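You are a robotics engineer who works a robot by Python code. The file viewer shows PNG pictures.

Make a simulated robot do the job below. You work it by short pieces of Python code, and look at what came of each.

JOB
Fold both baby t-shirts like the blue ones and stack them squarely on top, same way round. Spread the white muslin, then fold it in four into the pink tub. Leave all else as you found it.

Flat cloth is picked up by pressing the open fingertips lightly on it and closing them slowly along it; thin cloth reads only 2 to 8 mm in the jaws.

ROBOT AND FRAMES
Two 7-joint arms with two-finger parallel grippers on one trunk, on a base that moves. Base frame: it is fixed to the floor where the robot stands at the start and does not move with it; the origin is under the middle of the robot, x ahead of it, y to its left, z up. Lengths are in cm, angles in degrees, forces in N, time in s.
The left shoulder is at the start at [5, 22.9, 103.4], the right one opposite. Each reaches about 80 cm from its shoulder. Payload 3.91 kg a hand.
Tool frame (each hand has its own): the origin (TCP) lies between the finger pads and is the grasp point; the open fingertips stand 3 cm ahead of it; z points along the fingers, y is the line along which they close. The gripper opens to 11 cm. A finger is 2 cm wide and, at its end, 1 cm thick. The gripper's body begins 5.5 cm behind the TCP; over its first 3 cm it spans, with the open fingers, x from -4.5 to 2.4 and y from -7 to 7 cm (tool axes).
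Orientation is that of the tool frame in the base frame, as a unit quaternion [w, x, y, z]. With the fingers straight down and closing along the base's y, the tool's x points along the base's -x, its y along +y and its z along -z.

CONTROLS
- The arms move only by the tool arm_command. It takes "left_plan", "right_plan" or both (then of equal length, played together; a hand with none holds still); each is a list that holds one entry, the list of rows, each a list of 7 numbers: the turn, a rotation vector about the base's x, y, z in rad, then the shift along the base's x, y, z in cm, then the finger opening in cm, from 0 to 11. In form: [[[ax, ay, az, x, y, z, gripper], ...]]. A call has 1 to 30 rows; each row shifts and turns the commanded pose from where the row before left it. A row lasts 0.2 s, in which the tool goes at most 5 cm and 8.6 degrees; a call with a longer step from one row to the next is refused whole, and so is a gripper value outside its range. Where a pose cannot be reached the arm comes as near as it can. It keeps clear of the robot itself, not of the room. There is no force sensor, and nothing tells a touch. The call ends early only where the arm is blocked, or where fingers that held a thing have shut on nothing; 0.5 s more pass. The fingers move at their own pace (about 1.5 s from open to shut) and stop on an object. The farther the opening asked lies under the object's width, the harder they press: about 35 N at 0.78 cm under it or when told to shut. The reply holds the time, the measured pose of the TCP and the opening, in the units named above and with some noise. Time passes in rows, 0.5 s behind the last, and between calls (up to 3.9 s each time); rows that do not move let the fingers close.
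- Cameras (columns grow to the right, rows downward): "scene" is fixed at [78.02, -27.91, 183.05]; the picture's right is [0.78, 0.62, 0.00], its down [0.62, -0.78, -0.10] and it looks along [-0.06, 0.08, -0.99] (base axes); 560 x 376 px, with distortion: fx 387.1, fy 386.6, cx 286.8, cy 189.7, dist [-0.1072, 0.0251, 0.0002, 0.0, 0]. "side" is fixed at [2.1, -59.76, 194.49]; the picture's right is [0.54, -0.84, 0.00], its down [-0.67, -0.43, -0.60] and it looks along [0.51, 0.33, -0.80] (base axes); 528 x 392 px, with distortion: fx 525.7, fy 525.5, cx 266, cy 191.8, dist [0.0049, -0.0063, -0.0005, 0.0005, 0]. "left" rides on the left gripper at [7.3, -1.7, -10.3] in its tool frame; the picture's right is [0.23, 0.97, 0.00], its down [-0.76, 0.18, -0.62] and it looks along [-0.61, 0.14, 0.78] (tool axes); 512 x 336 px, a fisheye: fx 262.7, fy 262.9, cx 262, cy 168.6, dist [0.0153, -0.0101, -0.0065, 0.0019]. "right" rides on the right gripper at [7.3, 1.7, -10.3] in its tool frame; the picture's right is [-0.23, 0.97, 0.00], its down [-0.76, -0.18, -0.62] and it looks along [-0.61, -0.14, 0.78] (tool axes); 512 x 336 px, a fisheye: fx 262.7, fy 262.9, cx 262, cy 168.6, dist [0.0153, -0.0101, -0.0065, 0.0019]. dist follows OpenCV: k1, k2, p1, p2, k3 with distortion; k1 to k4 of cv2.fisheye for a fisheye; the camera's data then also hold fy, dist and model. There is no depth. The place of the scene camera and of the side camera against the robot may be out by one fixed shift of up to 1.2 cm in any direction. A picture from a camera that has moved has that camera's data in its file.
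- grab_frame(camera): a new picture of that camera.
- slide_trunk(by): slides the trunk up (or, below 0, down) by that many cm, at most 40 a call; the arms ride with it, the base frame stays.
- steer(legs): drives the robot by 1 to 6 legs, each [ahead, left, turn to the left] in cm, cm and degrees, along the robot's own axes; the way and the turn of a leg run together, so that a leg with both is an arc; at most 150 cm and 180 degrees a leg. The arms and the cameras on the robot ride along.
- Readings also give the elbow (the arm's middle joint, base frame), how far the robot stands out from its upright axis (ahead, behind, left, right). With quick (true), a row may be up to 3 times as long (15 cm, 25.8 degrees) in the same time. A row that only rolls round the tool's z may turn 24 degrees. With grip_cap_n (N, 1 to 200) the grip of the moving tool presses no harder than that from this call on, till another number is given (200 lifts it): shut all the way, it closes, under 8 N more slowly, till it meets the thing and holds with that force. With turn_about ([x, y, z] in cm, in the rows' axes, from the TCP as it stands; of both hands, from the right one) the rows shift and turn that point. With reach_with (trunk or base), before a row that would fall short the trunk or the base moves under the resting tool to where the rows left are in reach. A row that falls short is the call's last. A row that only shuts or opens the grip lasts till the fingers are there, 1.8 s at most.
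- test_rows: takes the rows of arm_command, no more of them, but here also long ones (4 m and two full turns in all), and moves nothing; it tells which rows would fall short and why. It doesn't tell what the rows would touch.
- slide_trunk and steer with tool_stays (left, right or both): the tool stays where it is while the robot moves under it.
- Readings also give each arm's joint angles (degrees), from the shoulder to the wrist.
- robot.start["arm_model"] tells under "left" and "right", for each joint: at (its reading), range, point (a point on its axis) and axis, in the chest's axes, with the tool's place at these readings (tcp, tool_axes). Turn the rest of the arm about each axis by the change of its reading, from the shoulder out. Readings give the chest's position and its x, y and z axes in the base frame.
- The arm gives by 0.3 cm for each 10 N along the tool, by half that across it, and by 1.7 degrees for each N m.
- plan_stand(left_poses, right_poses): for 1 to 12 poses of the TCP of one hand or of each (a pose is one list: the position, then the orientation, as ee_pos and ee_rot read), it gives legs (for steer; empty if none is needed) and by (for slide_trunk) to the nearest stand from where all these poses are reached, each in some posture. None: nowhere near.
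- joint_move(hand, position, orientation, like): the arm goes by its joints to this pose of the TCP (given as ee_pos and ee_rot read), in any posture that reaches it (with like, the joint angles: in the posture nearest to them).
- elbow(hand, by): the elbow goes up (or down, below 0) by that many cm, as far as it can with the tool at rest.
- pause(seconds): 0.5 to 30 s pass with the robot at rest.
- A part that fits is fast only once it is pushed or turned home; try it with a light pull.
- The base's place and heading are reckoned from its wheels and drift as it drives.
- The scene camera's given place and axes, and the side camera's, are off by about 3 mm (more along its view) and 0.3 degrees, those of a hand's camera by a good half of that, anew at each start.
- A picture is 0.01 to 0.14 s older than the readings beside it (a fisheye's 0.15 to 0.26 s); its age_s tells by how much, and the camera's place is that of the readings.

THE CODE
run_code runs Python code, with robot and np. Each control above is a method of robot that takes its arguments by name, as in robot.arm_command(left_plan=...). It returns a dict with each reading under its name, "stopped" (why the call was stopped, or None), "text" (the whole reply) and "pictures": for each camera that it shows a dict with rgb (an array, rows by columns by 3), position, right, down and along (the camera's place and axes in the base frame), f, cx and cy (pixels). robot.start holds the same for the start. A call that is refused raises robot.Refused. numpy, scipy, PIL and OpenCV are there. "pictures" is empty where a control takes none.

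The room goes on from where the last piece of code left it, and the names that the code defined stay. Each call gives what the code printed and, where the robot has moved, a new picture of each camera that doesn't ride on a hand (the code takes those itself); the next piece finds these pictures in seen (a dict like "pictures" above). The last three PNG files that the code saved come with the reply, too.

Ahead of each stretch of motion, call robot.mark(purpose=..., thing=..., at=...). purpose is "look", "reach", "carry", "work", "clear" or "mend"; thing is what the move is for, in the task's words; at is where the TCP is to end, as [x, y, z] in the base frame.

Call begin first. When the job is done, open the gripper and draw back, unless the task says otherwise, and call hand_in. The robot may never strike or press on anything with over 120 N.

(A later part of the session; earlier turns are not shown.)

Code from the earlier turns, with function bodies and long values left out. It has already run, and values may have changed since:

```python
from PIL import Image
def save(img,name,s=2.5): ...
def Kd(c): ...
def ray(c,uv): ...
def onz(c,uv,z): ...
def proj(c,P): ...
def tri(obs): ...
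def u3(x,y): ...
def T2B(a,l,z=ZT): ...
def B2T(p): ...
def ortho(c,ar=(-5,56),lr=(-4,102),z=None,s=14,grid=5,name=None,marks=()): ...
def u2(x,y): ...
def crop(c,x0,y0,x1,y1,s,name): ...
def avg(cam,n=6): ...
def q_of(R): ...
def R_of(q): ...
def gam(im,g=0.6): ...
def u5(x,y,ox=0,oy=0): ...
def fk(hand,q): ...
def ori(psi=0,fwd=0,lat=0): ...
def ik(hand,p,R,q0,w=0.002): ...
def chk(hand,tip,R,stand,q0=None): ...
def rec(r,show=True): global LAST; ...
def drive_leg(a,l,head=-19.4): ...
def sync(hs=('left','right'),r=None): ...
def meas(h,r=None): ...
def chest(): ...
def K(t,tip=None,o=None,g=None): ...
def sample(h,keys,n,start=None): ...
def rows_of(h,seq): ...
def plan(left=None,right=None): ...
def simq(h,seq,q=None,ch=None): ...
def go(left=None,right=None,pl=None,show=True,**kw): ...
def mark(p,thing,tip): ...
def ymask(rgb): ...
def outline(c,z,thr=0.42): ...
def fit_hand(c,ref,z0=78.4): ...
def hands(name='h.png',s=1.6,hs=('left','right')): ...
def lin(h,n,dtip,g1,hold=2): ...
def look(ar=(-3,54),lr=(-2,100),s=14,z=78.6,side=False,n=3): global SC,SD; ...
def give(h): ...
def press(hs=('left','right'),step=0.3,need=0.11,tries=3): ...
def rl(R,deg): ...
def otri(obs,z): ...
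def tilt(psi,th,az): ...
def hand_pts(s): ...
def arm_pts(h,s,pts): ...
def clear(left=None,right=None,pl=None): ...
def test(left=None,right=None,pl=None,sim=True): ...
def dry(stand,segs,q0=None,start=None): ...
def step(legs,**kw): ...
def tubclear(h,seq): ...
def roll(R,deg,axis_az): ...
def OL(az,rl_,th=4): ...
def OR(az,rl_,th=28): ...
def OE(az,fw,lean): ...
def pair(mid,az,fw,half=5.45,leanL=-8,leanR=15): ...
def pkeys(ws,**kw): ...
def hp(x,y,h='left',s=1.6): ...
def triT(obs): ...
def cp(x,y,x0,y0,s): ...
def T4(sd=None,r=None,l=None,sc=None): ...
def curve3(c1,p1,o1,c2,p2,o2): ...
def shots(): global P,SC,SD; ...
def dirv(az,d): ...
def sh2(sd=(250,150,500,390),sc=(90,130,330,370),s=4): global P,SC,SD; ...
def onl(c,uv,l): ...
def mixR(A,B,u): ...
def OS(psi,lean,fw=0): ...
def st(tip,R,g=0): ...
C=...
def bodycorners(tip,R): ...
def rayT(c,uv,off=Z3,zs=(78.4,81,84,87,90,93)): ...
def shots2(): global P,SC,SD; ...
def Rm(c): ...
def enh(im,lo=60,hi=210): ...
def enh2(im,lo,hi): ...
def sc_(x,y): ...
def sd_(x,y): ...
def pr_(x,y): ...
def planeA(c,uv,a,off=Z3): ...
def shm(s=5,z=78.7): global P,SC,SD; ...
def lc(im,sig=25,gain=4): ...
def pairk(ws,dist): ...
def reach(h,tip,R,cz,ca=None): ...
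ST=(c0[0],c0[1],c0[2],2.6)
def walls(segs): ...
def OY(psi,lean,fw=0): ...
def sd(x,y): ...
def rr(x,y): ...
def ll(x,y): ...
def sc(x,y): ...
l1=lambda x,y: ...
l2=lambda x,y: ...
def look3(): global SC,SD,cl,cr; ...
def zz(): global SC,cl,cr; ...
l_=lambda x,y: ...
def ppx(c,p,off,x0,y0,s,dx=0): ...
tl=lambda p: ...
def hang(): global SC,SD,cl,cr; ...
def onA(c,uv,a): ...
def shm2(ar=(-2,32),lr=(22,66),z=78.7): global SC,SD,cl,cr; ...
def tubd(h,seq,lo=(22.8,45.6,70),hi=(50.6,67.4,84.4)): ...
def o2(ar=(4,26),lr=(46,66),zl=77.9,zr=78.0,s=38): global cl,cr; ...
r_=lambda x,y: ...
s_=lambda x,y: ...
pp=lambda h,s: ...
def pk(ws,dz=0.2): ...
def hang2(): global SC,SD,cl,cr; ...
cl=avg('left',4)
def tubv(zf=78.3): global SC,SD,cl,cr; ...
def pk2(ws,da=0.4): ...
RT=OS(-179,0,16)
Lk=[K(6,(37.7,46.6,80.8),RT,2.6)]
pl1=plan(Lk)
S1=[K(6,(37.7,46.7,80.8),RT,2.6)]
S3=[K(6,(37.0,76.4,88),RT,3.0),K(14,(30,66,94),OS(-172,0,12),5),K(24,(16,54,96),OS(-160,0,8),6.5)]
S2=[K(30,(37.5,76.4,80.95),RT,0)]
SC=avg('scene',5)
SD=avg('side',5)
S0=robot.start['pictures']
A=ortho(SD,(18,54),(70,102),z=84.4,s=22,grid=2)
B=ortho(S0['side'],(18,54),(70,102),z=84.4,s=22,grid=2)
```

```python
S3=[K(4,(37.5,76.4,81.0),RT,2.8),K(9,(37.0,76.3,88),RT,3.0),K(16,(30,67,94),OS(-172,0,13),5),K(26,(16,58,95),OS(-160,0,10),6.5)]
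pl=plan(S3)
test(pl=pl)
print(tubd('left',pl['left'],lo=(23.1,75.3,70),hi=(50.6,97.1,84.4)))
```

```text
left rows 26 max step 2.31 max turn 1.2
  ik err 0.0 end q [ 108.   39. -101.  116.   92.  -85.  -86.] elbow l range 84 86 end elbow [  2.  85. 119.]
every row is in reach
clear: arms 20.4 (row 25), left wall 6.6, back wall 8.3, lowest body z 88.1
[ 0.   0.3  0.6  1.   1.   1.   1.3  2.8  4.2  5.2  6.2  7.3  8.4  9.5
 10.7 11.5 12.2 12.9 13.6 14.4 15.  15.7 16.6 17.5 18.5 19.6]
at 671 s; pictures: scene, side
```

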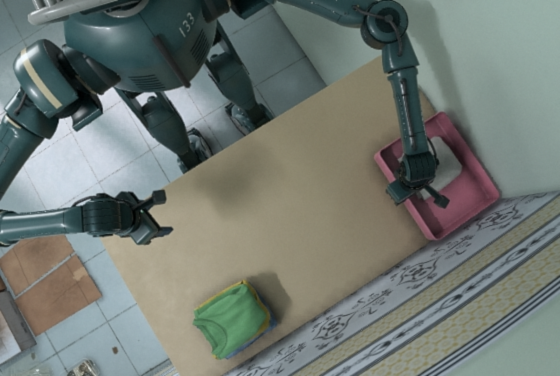

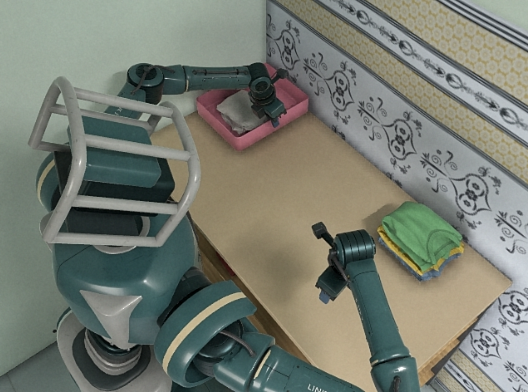

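```python
mark('clear','pink tub',(18,57,94))
r=go(pl={'left':lin('left',2,(0,0,0),3.0,hold=2)},grip_cap_n=200)
if r['left_gripper' if 'left_gripper' in r else [k for k in r if k.startswith('left') and ('grip' in k or 'open' in k)][0]]>2:
    S3=[K(5,(37.0,76.4,88),RT,3.2),K(12,(30,67,93.5),OS(-172,0,13),5),K(22,(18,57,94),OS(-160,0,12),6.5)]
    test(S3)
    r=go(S3)
SC=avg('scene',6); SD=avg('side',6)
A=ortho(SC,(18,54),(70,102),z=80,s=22,grid=2); B=ortho(SD,(18,54),(70,102),z=80,s=22,grid=2)
Image.fromarray(np.hstack([enh(A,15,190),enh(B,15,190)])).save('a.png')
A=ortho(SC,(26,54),(6,36),z=86,s=24,grid=2); B=ortho(SD,(26,54),(6,36),z=86,s=24,grid=2); C=ortho(S0['scene'],(26,54),(6,36),z=82,s=24,grid=2)
Image.fromarray(np.hstack([enh(A,15,220),enh(B,15,220),enh(C,15,220)])).save('b.png')
P=hands('h.png')
```

```text
t 672.3 stop None base [26.72, -12.1, -16.8] out [70.0, 30.0, 46.0, 58.0] chest z 111.81
  left tip [37.42 76.48 80.92] gap 2.98 q [86.0, 36.9, -103.1, 59.1, 88.8, -60.3, -157.4] elbow [  3.  84. 110.]
  right tip [ 9.99 21.03 93.03] gap 6.56 q [91.1, 71.3, -84.6, 132.3, -85.3, 85.3, -36.1] elbow [ -6.  -8. 112.]
   left meas-cmd [-0.08  0.08 -0.03] ang 0.2
Traceback (most recent call last):
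  File "code349", line 3, in <module>
    if r['left_gripper' if 'left_gripper' in r else [k for k in r if k.startswith('left') and ('grip' in k or 'open' in k)][0]]>2:
                                                    ~~~~~~~~~~~~~~~~~~~~~~~~~~~~~~~~~~~~~~~~~~~~~~~~~~~~~~~~~~~~~~~~~~~~~~~^^^
IndexError: list index out of range
at 672 s; pictures: scene, side
```

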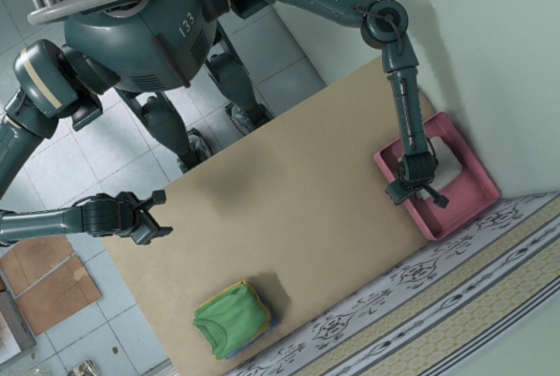

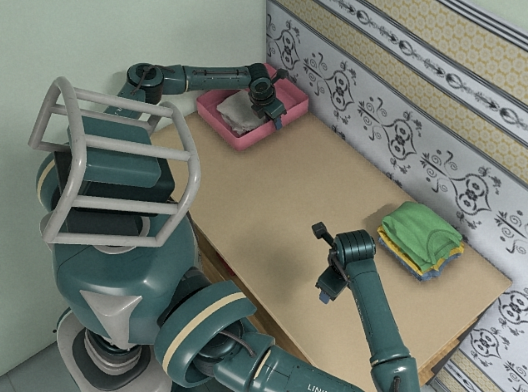

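```python
S3=[K(5,(37.0,76.4,88),RT,3.2),K(12,(30,67,93.5),OS(-172,0,13),5),K(22,(18,57,94),OS(-160,0,12),6.5)]
test(S3)
r=go(S3)
SC=avg('scene',6); SD=avg('side',6)
A=ortho(SC,(18,54),(70,102),z=80,s=22,grid=2); B=ortho(SD,(18,54),(70,102),z=80,s=22,grid=2)
Image.fromarray(np.hstack([enh(A,15,190),enh(B,15,190)])).save('a.png')
A=ortho(SC,(26,54),(6,36),z=86,s=20,grid=2); B=ortho(SD,(26,54),(6,36),z=86,s=20,grid=2); C=ortho(S0['scene'],(26,54),(6,36),z=82,s=20,grid=2)
Image.fromarray(np.hstack([enh(A,15,220),enh(B,15,220),enh(C,15,220)])).save('b.png')
P=hands('h.png')
```

```text
left rows 22 max step 2.31 max turn 1.2
  ik err 0.0 end q [ 106.   35. -101.  113.   89.  -84.  -86.] elbow l range 83 86 end elbow [  3.  83. 119.]
every row is in reach
clear: arms 19.6 (row 21), left wall 6.5, back wall 8.3, lowest body z 89.8
t 677.2 stop None base [26.72, -12.1, -16.8] out [50.0, 30.0, 46.0, 58.0] chest z 111.89
  left tip [17.86 57.07 94.01] gap 6.48 q [105.9, 35.6, -101.5, 113.0, 89.1, -84.0, -86.0] elbow [  3.  83. 119.]
  right tip [10.   21.04 93.02] gap 6.56 q [91.0, 71.3, -84.7, 132.3, -85.5, 85.2, -36.1] elbow [ -6.  -8. 112.]
   left meas-cmd [-0.14  0.07  0.01] ang 0.2
at 677 s; pictures: scene, side, a.png, b.png, h.png
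```

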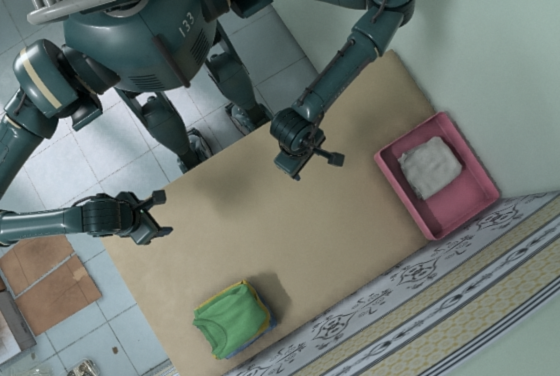

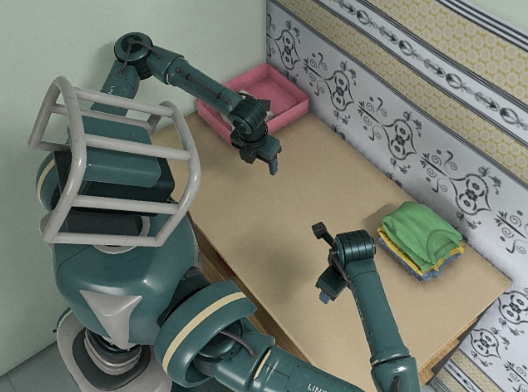

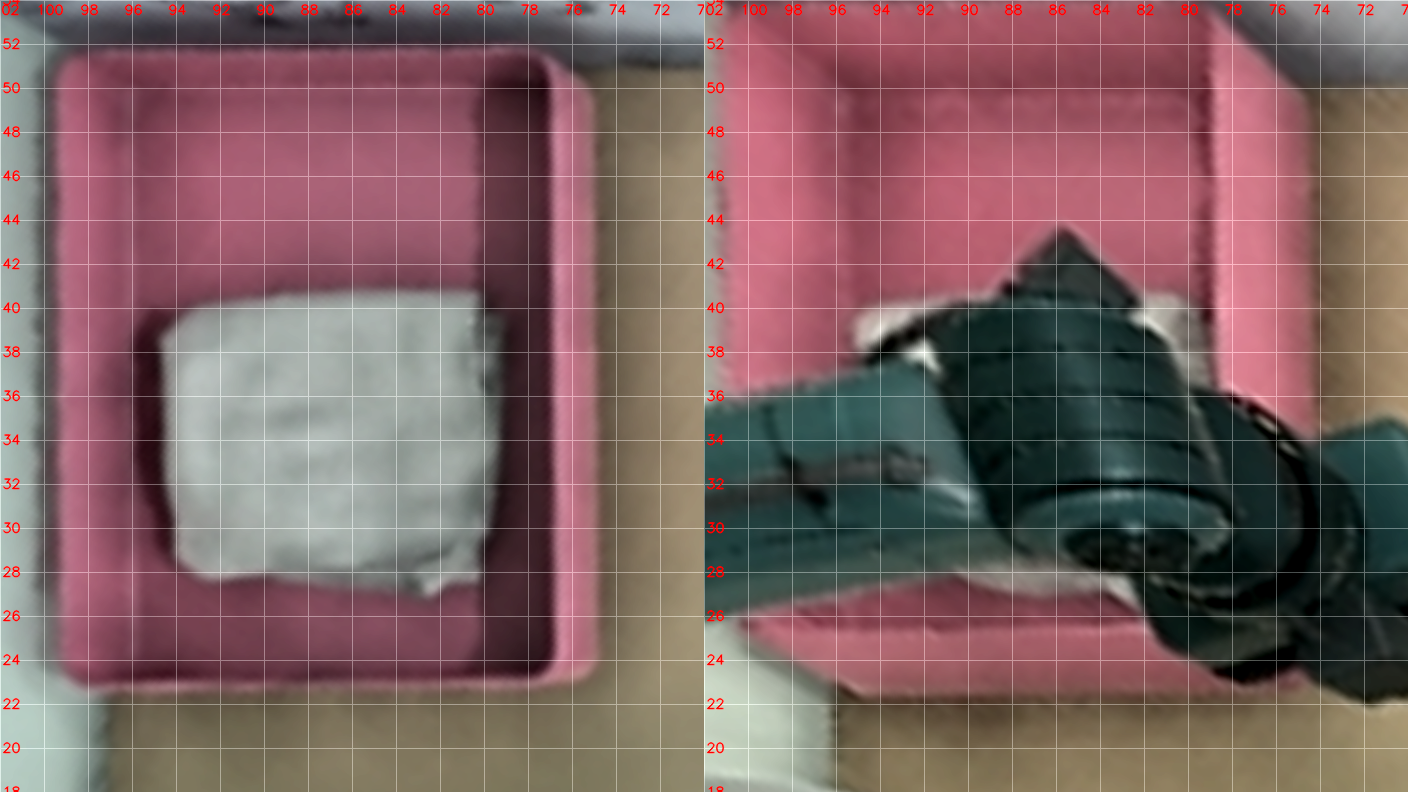

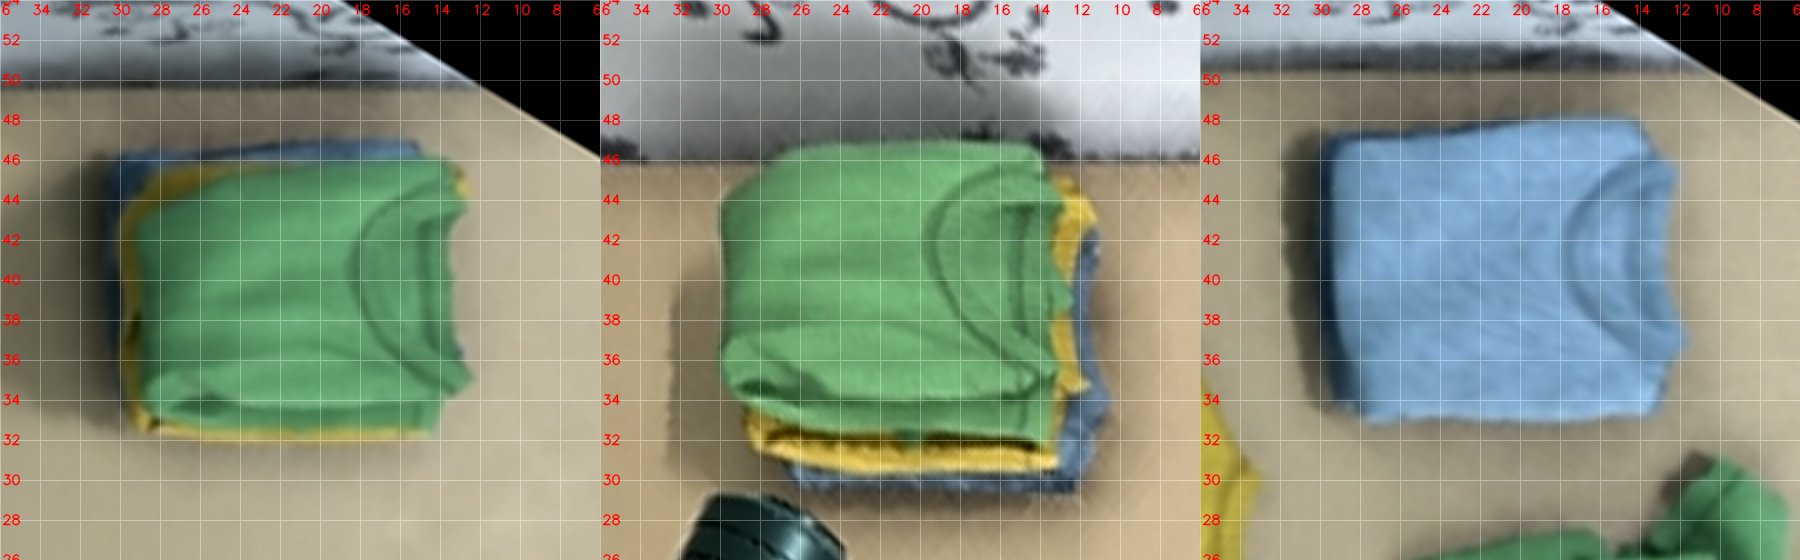

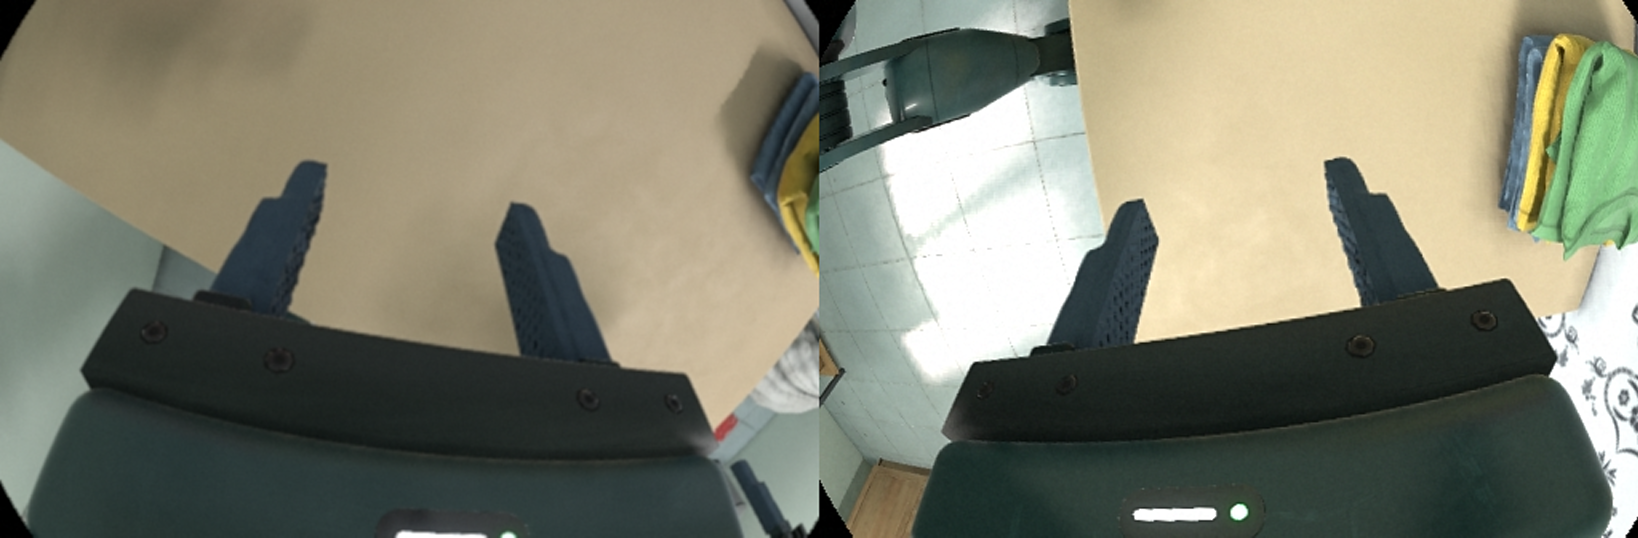

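```python
save(np.hstack([S0['scene']['rgb'],SC['rgb']]),'a.png',1.6)
save(np.hstack([S0['side']['rgb'],SD['rgb']]),'b.png',1.6)
cr=avg('right',5); save(cr['rgb'][0:190,400:512],'c.png',5)
```

```text
at 677 s; pictures: a.png, b.png, c.png
```

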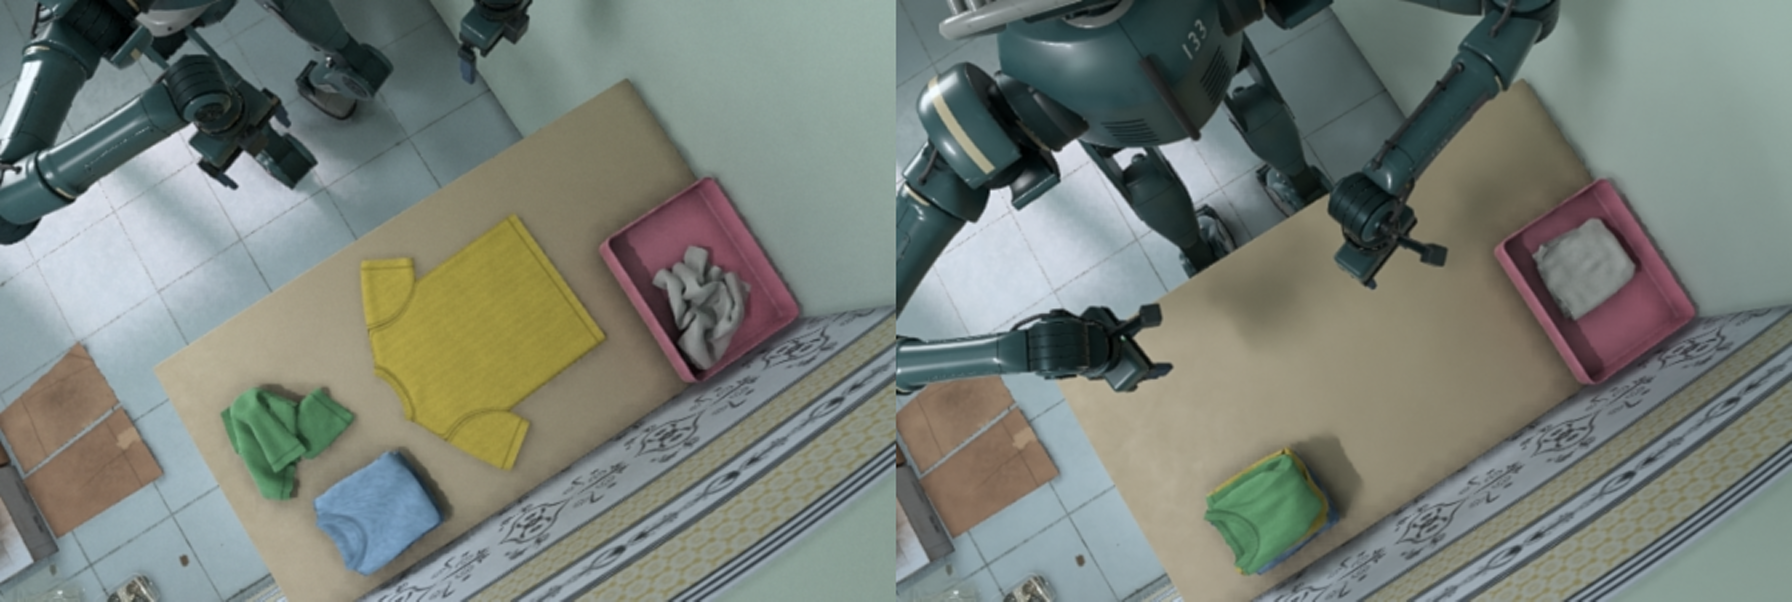

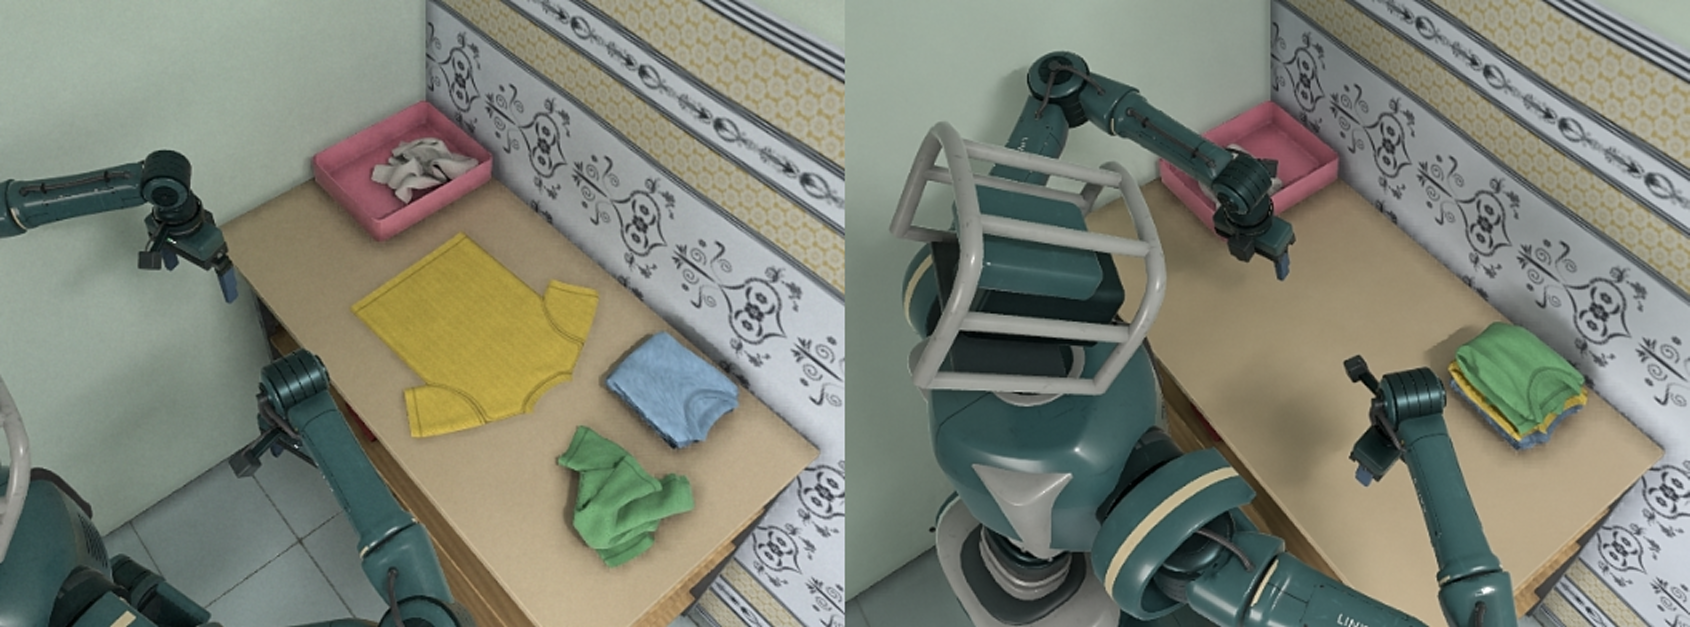

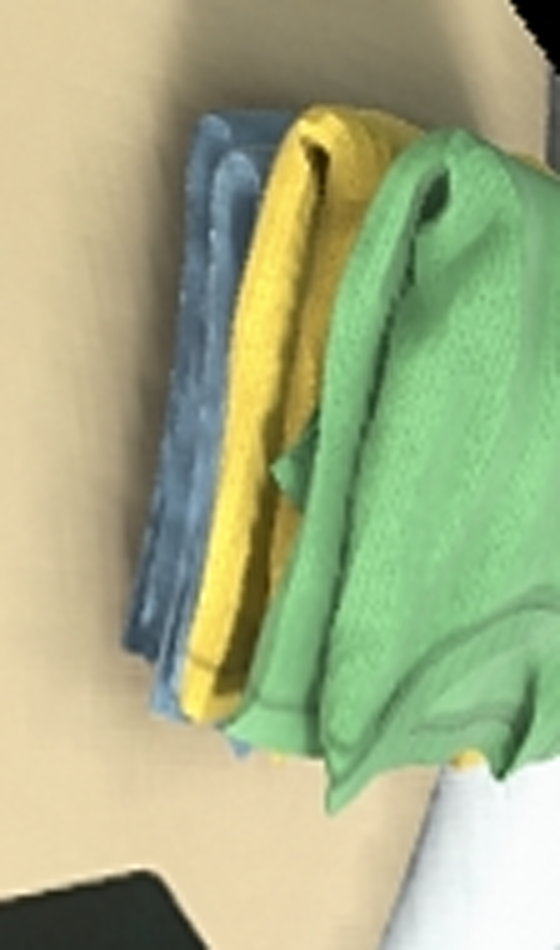

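Request:
hand_in()

```text
Handed in.
```

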